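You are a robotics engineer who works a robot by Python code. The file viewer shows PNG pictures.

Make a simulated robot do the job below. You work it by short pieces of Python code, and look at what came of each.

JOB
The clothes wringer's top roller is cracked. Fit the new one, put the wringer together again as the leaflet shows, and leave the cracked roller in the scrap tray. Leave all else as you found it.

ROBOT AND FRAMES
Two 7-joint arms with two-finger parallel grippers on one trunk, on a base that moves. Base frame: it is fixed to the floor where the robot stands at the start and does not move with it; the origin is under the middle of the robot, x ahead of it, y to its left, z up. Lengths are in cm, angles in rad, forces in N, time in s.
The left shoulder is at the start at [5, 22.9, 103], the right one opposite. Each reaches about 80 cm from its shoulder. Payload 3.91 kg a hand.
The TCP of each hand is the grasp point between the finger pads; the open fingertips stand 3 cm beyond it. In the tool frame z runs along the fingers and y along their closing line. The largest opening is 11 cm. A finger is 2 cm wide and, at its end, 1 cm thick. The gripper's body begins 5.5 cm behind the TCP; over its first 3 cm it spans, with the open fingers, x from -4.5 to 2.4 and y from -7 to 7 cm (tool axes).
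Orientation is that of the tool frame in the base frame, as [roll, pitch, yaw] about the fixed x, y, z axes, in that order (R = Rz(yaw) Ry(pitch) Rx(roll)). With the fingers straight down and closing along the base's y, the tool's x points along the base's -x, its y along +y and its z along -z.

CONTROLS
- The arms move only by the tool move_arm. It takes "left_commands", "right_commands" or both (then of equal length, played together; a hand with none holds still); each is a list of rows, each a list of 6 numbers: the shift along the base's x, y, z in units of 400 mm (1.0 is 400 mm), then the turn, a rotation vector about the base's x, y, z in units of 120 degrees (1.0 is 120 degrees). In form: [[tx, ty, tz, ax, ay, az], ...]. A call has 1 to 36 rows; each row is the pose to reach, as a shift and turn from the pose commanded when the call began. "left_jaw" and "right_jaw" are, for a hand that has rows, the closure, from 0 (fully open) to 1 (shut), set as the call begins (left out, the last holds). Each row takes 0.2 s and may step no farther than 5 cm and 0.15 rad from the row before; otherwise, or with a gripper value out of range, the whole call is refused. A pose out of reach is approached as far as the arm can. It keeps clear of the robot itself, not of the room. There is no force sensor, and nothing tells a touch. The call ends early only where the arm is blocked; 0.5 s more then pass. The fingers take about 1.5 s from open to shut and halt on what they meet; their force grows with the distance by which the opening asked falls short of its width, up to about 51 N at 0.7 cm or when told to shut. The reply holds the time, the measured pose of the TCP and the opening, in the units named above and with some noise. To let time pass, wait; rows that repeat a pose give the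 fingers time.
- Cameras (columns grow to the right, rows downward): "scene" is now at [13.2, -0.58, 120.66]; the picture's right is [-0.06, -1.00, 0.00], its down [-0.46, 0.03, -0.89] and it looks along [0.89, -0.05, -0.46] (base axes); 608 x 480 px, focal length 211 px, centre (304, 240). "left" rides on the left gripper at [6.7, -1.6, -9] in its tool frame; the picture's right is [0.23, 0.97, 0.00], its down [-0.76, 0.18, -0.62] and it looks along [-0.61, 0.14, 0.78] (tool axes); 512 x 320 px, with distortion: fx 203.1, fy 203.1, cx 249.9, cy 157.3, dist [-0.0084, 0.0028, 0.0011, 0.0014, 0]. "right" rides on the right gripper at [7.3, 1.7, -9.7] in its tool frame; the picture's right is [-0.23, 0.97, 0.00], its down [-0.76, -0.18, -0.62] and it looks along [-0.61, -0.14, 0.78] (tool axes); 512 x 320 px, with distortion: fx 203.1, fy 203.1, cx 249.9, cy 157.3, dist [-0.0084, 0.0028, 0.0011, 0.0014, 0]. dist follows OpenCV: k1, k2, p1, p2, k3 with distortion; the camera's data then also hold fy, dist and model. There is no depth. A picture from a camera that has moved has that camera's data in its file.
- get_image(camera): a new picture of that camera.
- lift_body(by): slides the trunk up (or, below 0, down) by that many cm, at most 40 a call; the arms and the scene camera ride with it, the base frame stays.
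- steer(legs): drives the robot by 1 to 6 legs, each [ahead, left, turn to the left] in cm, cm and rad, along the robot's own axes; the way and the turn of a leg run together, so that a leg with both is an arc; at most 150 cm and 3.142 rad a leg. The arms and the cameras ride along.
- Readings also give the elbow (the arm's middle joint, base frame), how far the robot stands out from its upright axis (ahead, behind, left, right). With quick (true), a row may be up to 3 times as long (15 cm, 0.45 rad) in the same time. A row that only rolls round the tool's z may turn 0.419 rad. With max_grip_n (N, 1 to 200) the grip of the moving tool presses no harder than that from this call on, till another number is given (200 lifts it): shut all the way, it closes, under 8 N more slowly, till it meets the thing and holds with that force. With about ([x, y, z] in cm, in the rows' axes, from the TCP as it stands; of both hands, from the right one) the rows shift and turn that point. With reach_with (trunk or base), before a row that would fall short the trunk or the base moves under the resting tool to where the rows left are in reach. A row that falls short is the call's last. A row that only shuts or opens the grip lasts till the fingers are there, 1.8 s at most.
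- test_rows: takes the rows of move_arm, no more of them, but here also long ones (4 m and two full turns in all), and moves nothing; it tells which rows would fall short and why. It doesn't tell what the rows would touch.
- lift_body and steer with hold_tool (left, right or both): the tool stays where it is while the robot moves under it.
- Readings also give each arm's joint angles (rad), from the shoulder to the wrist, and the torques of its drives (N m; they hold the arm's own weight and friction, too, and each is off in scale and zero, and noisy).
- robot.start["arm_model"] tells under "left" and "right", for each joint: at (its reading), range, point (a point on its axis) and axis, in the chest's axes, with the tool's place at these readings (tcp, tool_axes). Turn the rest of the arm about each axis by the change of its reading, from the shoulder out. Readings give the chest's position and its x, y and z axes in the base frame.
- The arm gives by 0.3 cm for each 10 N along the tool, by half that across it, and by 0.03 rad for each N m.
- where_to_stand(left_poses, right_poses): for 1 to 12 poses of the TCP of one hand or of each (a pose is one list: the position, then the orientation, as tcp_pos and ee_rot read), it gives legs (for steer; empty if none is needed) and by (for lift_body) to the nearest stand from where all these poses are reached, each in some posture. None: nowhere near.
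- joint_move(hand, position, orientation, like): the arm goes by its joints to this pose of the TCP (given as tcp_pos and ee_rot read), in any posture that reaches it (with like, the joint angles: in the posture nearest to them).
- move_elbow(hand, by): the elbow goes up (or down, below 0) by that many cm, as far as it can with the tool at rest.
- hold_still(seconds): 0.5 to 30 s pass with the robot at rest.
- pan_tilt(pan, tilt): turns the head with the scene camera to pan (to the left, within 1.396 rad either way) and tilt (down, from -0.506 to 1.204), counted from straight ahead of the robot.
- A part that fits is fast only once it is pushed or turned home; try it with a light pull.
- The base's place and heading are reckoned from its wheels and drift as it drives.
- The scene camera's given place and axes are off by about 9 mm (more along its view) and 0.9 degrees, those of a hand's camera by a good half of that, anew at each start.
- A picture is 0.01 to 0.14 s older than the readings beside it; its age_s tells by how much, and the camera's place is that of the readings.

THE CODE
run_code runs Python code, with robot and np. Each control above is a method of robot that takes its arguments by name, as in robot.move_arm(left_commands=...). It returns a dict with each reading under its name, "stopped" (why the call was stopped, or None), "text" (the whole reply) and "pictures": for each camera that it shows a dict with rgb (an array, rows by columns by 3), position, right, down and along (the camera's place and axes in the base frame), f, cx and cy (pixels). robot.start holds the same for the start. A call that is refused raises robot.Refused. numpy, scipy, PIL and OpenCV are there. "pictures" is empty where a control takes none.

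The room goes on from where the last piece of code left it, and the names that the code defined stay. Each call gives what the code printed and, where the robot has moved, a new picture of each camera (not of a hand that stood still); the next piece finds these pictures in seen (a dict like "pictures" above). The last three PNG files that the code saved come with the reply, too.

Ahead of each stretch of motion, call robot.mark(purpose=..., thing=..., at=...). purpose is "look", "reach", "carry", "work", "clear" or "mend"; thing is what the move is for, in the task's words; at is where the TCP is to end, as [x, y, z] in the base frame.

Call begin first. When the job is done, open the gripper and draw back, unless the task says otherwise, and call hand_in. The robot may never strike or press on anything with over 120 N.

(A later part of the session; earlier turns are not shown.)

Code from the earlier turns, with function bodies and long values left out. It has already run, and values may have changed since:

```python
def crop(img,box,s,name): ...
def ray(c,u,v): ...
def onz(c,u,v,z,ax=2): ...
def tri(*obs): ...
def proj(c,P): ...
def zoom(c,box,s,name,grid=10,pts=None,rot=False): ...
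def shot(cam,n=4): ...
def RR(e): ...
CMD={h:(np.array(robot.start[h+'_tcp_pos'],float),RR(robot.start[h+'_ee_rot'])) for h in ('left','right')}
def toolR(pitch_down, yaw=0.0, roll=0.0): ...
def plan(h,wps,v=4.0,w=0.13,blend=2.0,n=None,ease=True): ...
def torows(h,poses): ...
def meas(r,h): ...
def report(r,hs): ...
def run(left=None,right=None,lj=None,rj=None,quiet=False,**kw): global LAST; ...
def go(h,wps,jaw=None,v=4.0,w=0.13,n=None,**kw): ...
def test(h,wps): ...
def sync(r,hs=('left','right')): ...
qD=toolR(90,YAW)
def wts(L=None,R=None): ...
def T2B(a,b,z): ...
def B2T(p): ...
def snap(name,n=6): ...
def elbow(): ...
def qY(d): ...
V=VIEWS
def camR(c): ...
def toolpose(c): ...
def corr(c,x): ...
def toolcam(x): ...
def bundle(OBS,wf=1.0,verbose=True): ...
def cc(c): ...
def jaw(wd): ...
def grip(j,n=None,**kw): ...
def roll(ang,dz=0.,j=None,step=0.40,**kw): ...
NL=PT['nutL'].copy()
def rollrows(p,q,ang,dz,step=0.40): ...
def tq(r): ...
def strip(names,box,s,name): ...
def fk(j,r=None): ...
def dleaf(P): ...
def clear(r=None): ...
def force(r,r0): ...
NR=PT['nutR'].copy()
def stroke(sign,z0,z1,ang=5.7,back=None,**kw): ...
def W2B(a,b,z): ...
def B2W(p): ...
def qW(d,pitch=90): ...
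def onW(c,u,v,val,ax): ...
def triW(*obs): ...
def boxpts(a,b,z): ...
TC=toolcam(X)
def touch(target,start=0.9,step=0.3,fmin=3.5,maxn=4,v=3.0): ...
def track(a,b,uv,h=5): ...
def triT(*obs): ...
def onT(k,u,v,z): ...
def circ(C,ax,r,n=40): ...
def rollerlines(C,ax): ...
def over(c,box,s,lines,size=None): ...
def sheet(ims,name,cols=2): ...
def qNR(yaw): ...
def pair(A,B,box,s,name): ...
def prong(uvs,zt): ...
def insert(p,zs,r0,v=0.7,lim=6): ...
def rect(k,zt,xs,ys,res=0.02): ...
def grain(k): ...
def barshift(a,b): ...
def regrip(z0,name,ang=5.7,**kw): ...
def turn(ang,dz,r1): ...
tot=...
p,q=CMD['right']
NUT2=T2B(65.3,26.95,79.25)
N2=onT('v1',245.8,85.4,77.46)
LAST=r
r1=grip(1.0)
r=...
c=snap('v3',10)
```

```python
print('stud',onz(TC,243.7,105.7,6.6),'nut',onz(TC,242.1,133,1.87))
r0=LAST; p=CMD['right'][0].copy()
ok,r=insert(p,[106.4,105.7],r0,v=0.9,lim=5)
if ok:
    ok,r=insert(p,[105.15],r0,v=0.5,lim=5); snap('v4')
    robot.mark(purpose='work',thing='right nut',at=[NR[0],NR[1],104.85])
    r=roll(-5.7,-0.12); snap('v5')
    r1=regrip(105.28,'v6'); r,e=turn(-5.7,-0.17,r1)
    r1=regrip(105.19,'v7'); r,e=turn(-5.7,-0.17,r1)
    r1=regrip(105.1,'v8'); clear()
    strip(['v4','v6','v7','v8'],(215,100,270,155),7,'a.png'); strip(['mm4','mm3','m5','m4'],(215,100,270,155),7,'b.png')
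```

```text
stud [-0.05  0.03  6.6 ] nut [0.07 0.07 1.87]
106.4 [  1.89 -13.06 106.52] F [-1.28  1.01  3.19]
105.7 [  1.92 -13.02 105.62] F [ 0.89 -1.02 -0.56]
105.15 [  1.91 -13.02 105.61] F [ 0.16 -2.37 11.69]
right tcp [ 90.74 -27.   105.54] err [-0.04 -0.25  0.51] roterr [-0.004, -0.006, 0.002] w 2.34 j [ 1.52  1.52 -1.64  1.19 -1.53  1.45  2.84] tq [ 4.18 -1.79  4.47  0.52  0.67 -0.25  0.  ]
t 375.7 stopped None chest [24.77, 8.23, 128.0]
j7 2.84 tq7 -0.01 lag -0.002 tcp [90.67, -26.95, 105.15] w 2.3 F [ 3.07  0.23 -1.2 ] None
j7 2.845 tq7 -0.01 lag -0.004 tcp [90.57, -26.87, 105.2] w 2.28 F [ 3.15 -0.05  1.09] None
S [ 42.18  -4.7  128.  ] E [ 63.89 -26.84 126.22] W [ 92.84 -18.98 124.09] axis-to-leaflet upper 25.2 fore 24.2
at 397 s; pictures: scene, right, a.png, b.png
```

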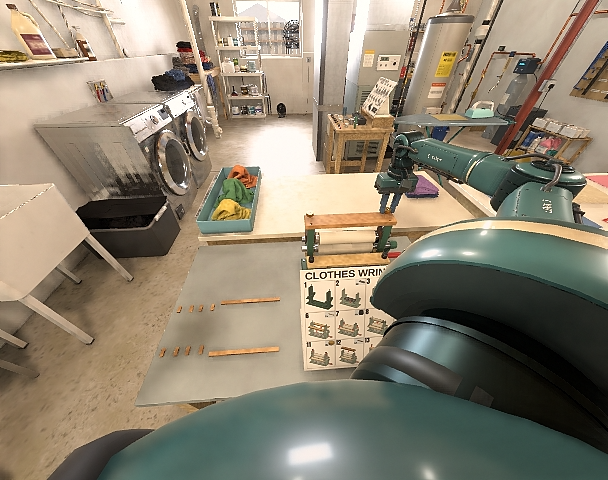

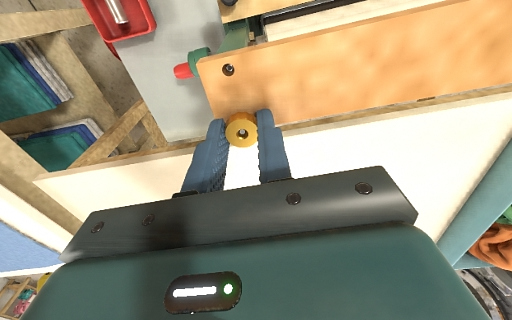

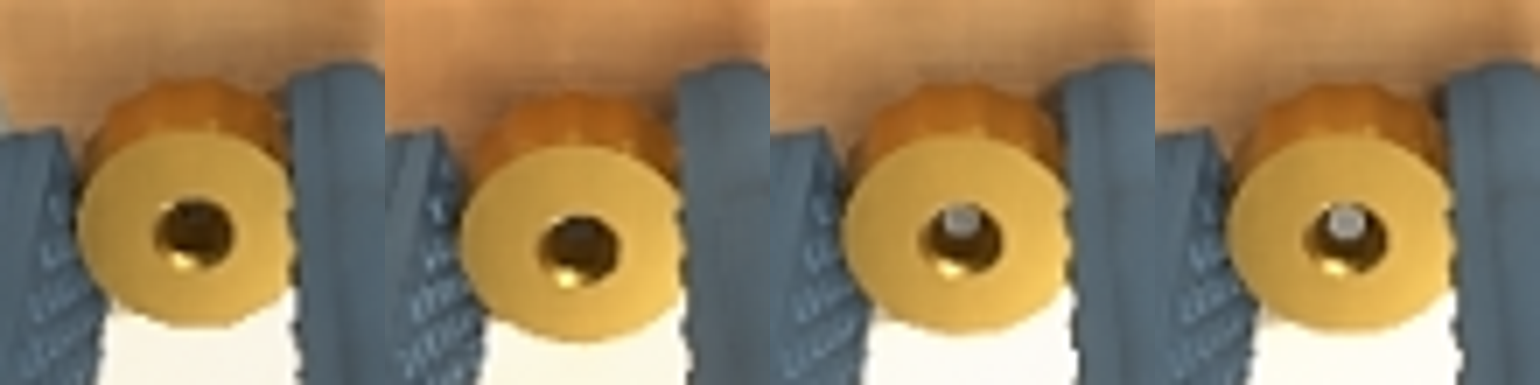

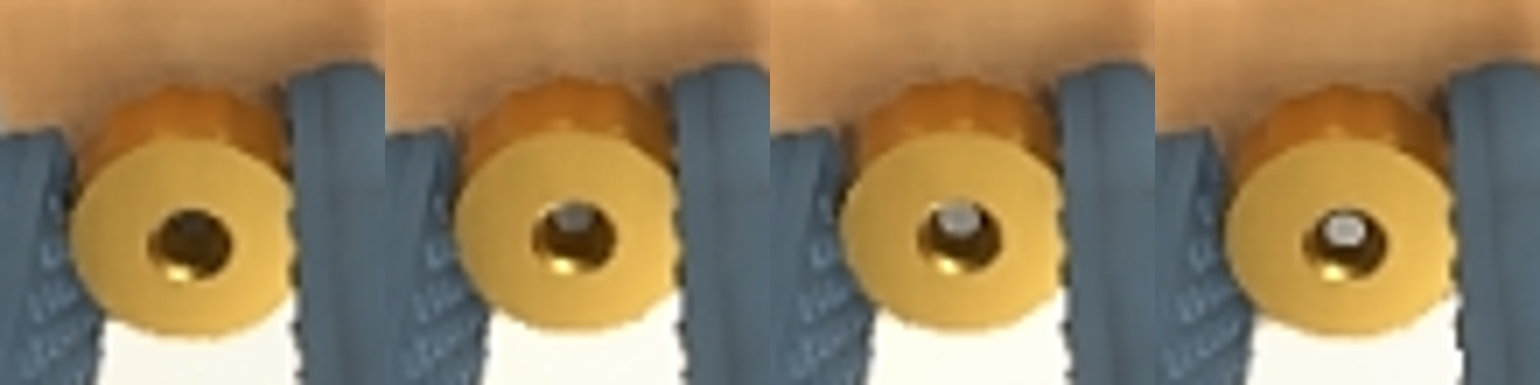

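```python
r,e=turn(-5.75,-0.15,r1)
r1=regrip(104.95,'v9',ang=5.8); r,e=turn(-4.2,-0.07,r1); tot=4.2
while tq(r)[6]<0.42 and tot<5.75 and not r['stopped']:
    r,e=turn(-0.8,0,r1); tot+=0.8
print(tot); snap('v10'); strip(['v9','v10','m3'],(215,100,270,155),9,'a.png'); clear()
```

```text
j7 2.894 tq7 0.0 lag -0.005 tcp [90.76, -26.98, 105.08] w 2.31 F [ 1.31 -0.02  1.58] None
j7 1.281 tq7 0.13 lag 0.006 tcp [90.83, -26.86, 104.88] w 2.31 F [-3.65  0.56 -2.24] None
j7 2.082 tq7 0.25 lag 0.008 tcp [90.87, -26.85, 104.87] w 2.31 F [-1.1   0.04 -2.96] None
j7 2.878 tq7 0.33 lag 0.012 tcp [90.8, -26.79, 104.91] w 2.31 F [ 2.93  0.67 -0.42] None
5.8
S [ 42.22  -4.71 128.  ] E [ 63.88 -26.84 125.64] W [ 92.85 -19.   123.77] axis-to-leaflet upper 24.6 fore 23.7
at 410 s; pictures: scene, right, a.png
```

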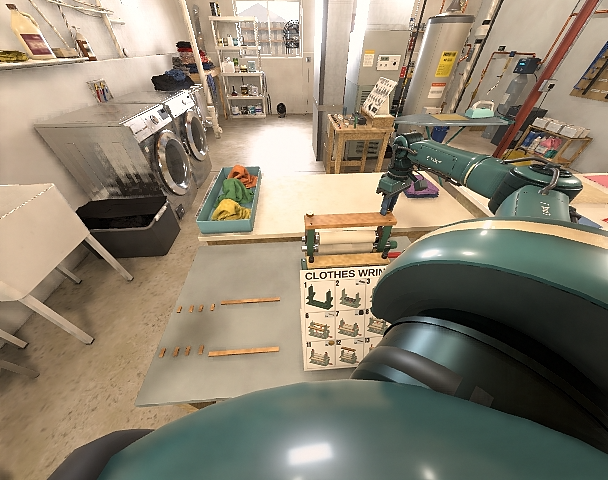

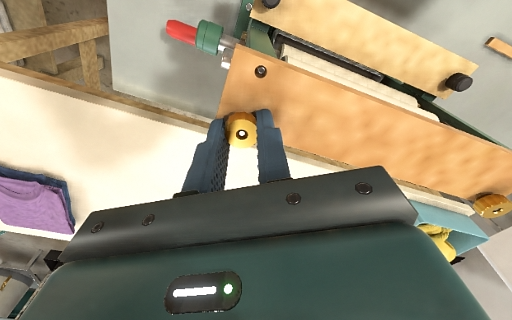

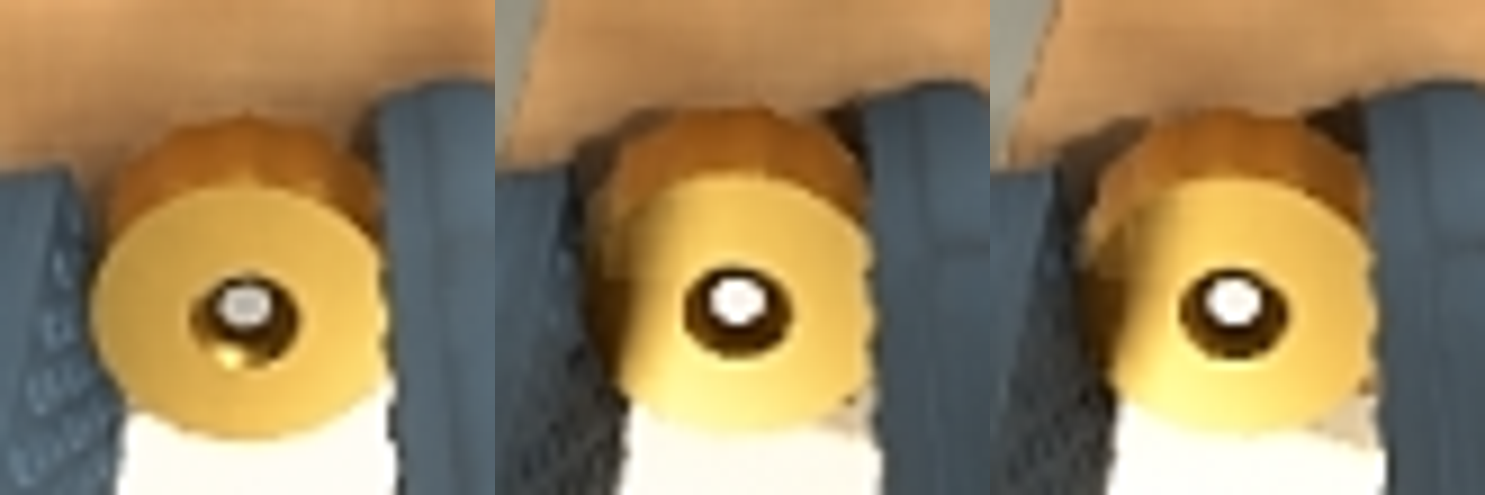

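```python
r1=regrip(104.87,'v11',ang=1.57); r,e=turn(-1.1,0,r1); snap('v12')
robot.mark(purpose='clear',thing='right nut',at=list(T2B(80,-30,118)))
r=grip(jaw(4.5),quiet=True); p,q=CMD['right']
r=go('right',[([p[0],p[1],110],None)],v=2.5,jaw=0.0); c=snap('v13',8); zoom(c,(130,0,512,230),4,'b.png')
print((q*qD.inv()).as_rotvec()); clear()
```

```text
j7 2.398 tq7 0.47 lag 0.020 tcp [90.73, -26.84, 104.71] w 2.37 F [ 2.21  0.81 -3.3 ] None
right tcp [ 90.63 -26.78 109.98] err [-0.15 -0.03 -0.02] roterr [-0.0, -0.004, 0.0] w 10.98 j [ 0.65  1.5  -0.53  1.2  -1.67  1.66  2.42] tq [ 7.77 12.01  7.12 -0.17  0.06  0.17 -0.11]
t 417.3 stopped None chest [24.78, 8.13, 128.05]
[ 0.   -0.    1.05]
S [ 42.05  -4.75 128.05] E [ 63.71 -26.95 126.46] W [ 92.61 -19.07 129.05] axis-to-leaflet upper 25.4 fore 25.2
at 417 s; pictures: scene, right, b.png
```

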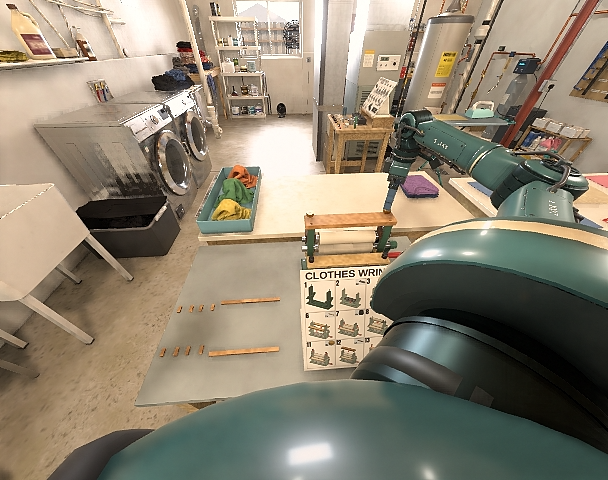

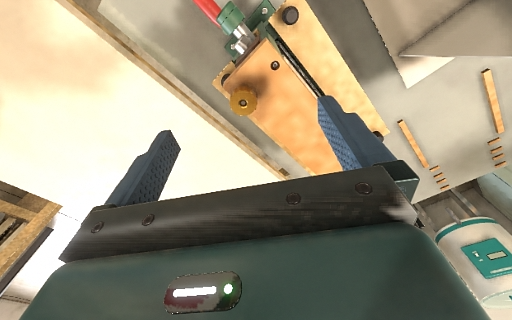

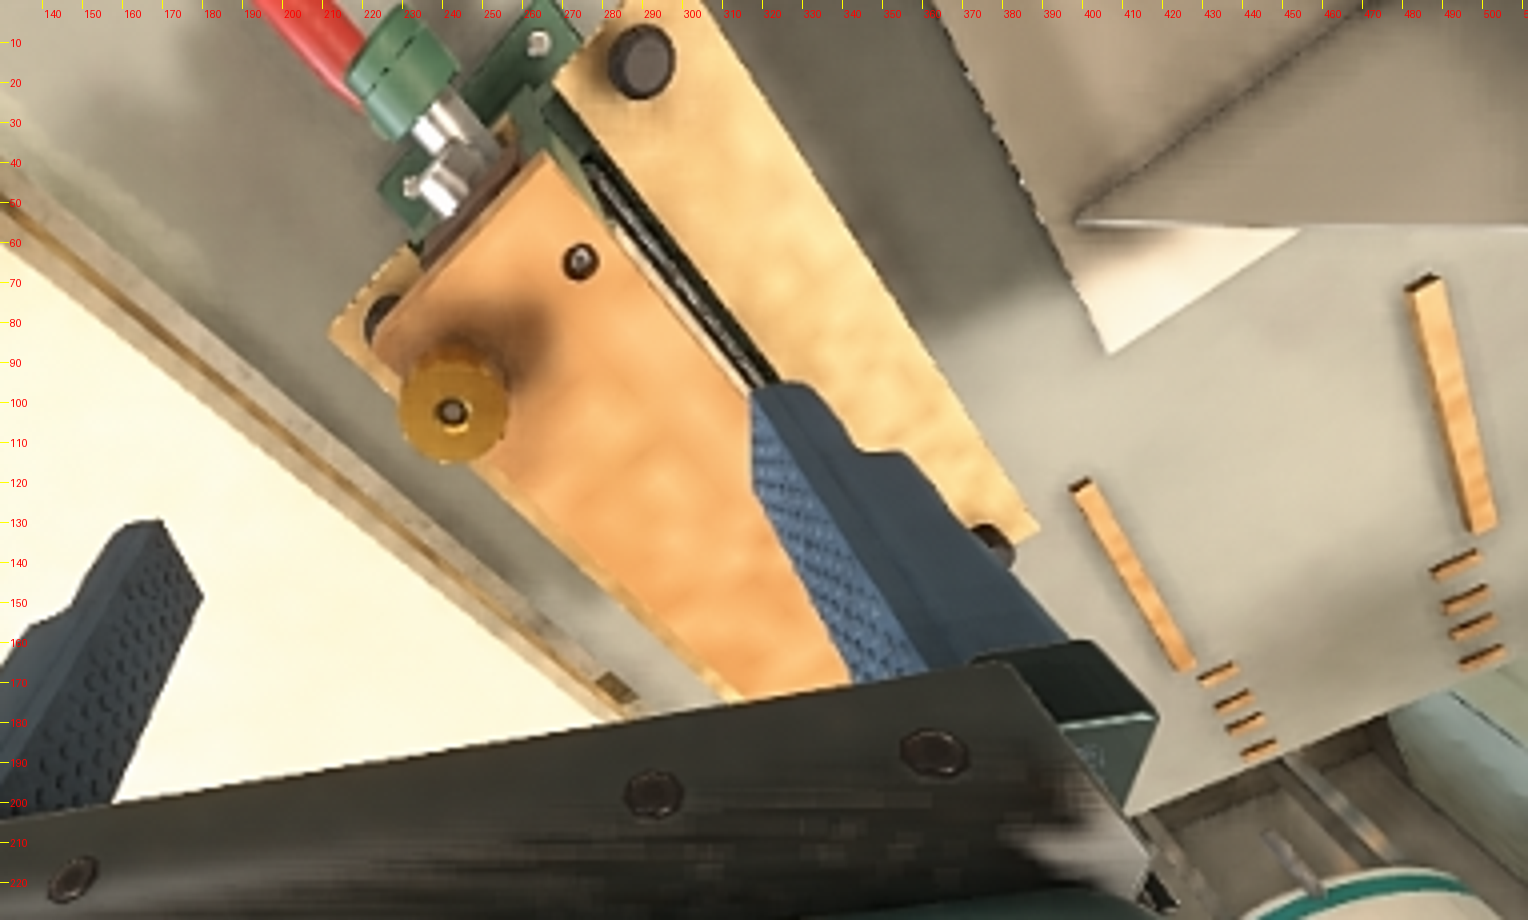

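```python
r=go('right',[(T2B(88,-25,116),None),(T2B(80,-36,118),None)],v=3.5); clear()
c=snap('f1',8); zoom(c,(100,0,512,230),3.7,'a.png')
SF=shot('scene',10); zoom(SF,(285,195,425,280),10,'b.png')
print('leaflet TL now',B2T(onz(SF,301,269.5,101.5)))
```

```text
right tcp [ 76.67 -42.75 117.94] err [ 0.02 -0.09 -0.06] roterr [0.001, -0.005, 0.0] w 10.98 j [ 0.89  2.13 -1.12  1.36 -1.2   1.5   2.04] tq [-0.26  9.39  7.3  -2.62  0.08  0.15 -0.06]
t 419.2 stopped None chest [24.78, 8.12, 128.09]
S [ 42.05  -4.76 128.09] E [ 49.99 -33.03 138.23] W [ 79.86 -36.18 136.93] axis-to-leaflet upper 37.9 fore 36.0
leaflet TL now [ 69.33  10.41 101.5 ]
at 419 s; pictures: scene, right, a.png, b.png
```

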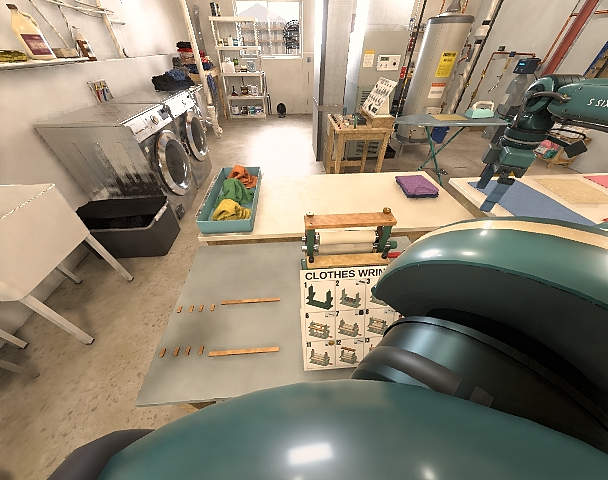

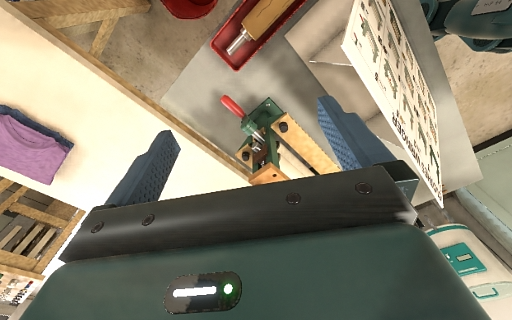

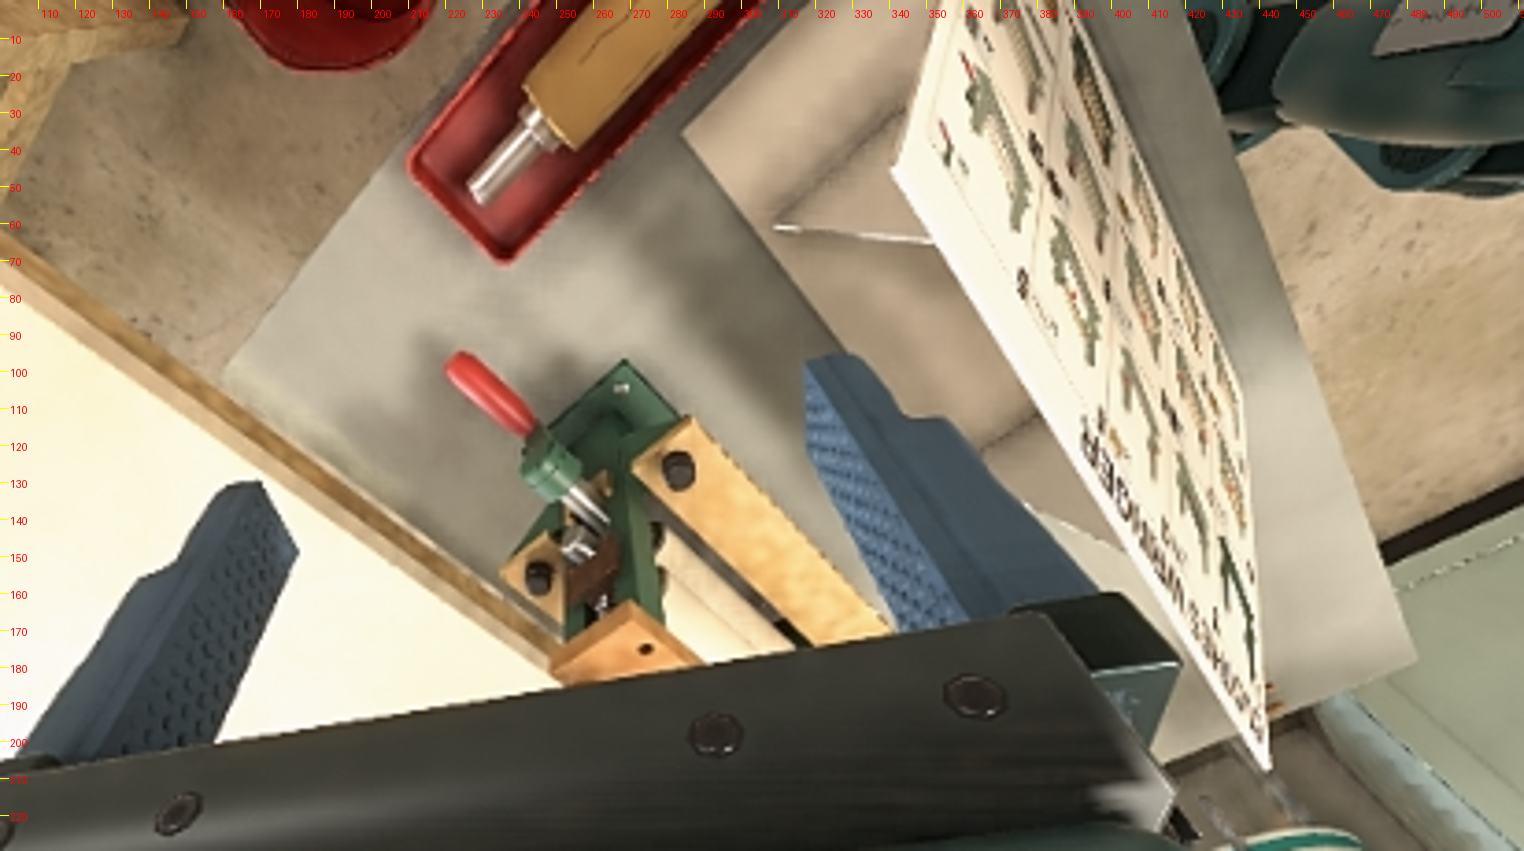

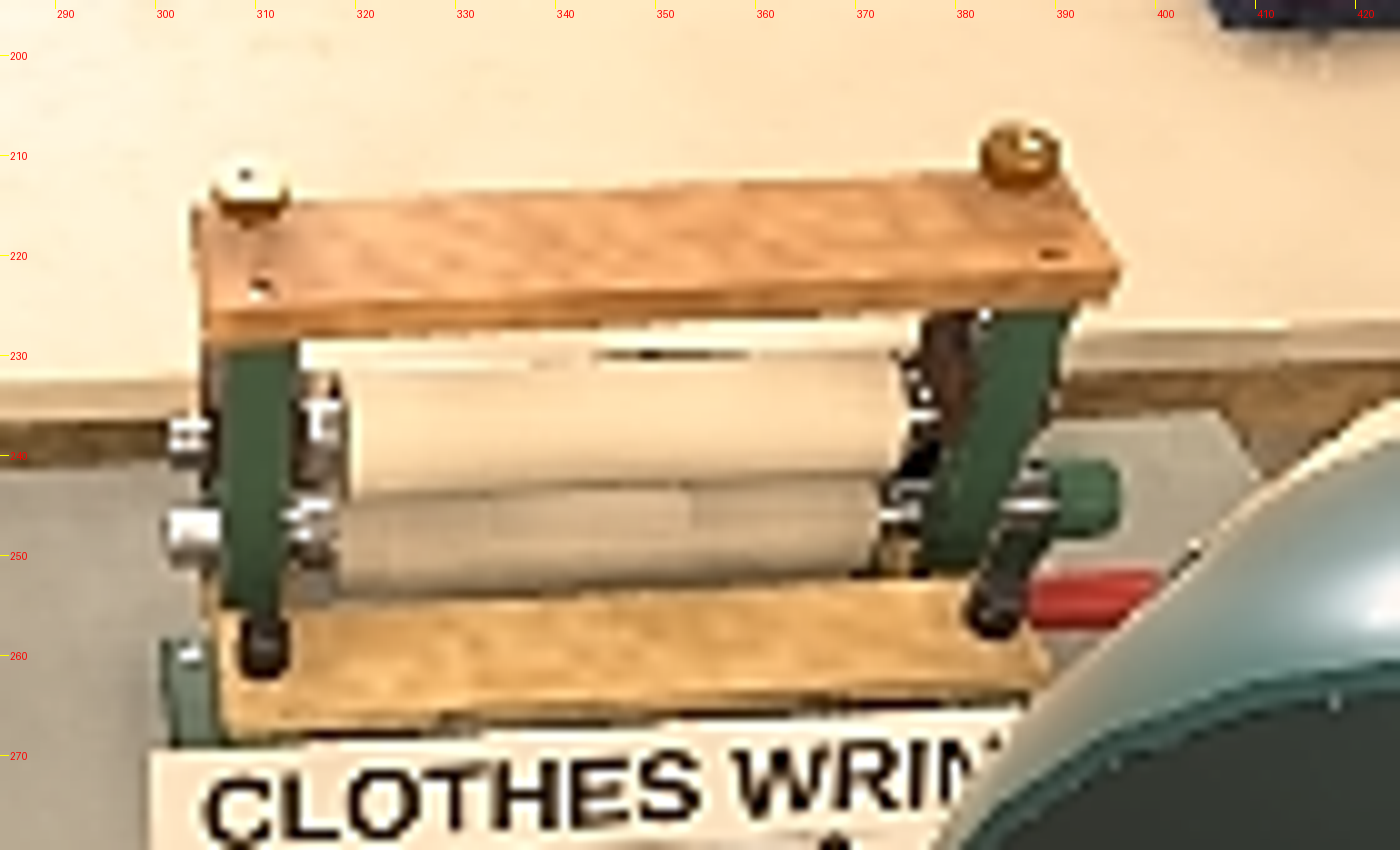

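Request:
hand_in()

```text
Handed in.
```

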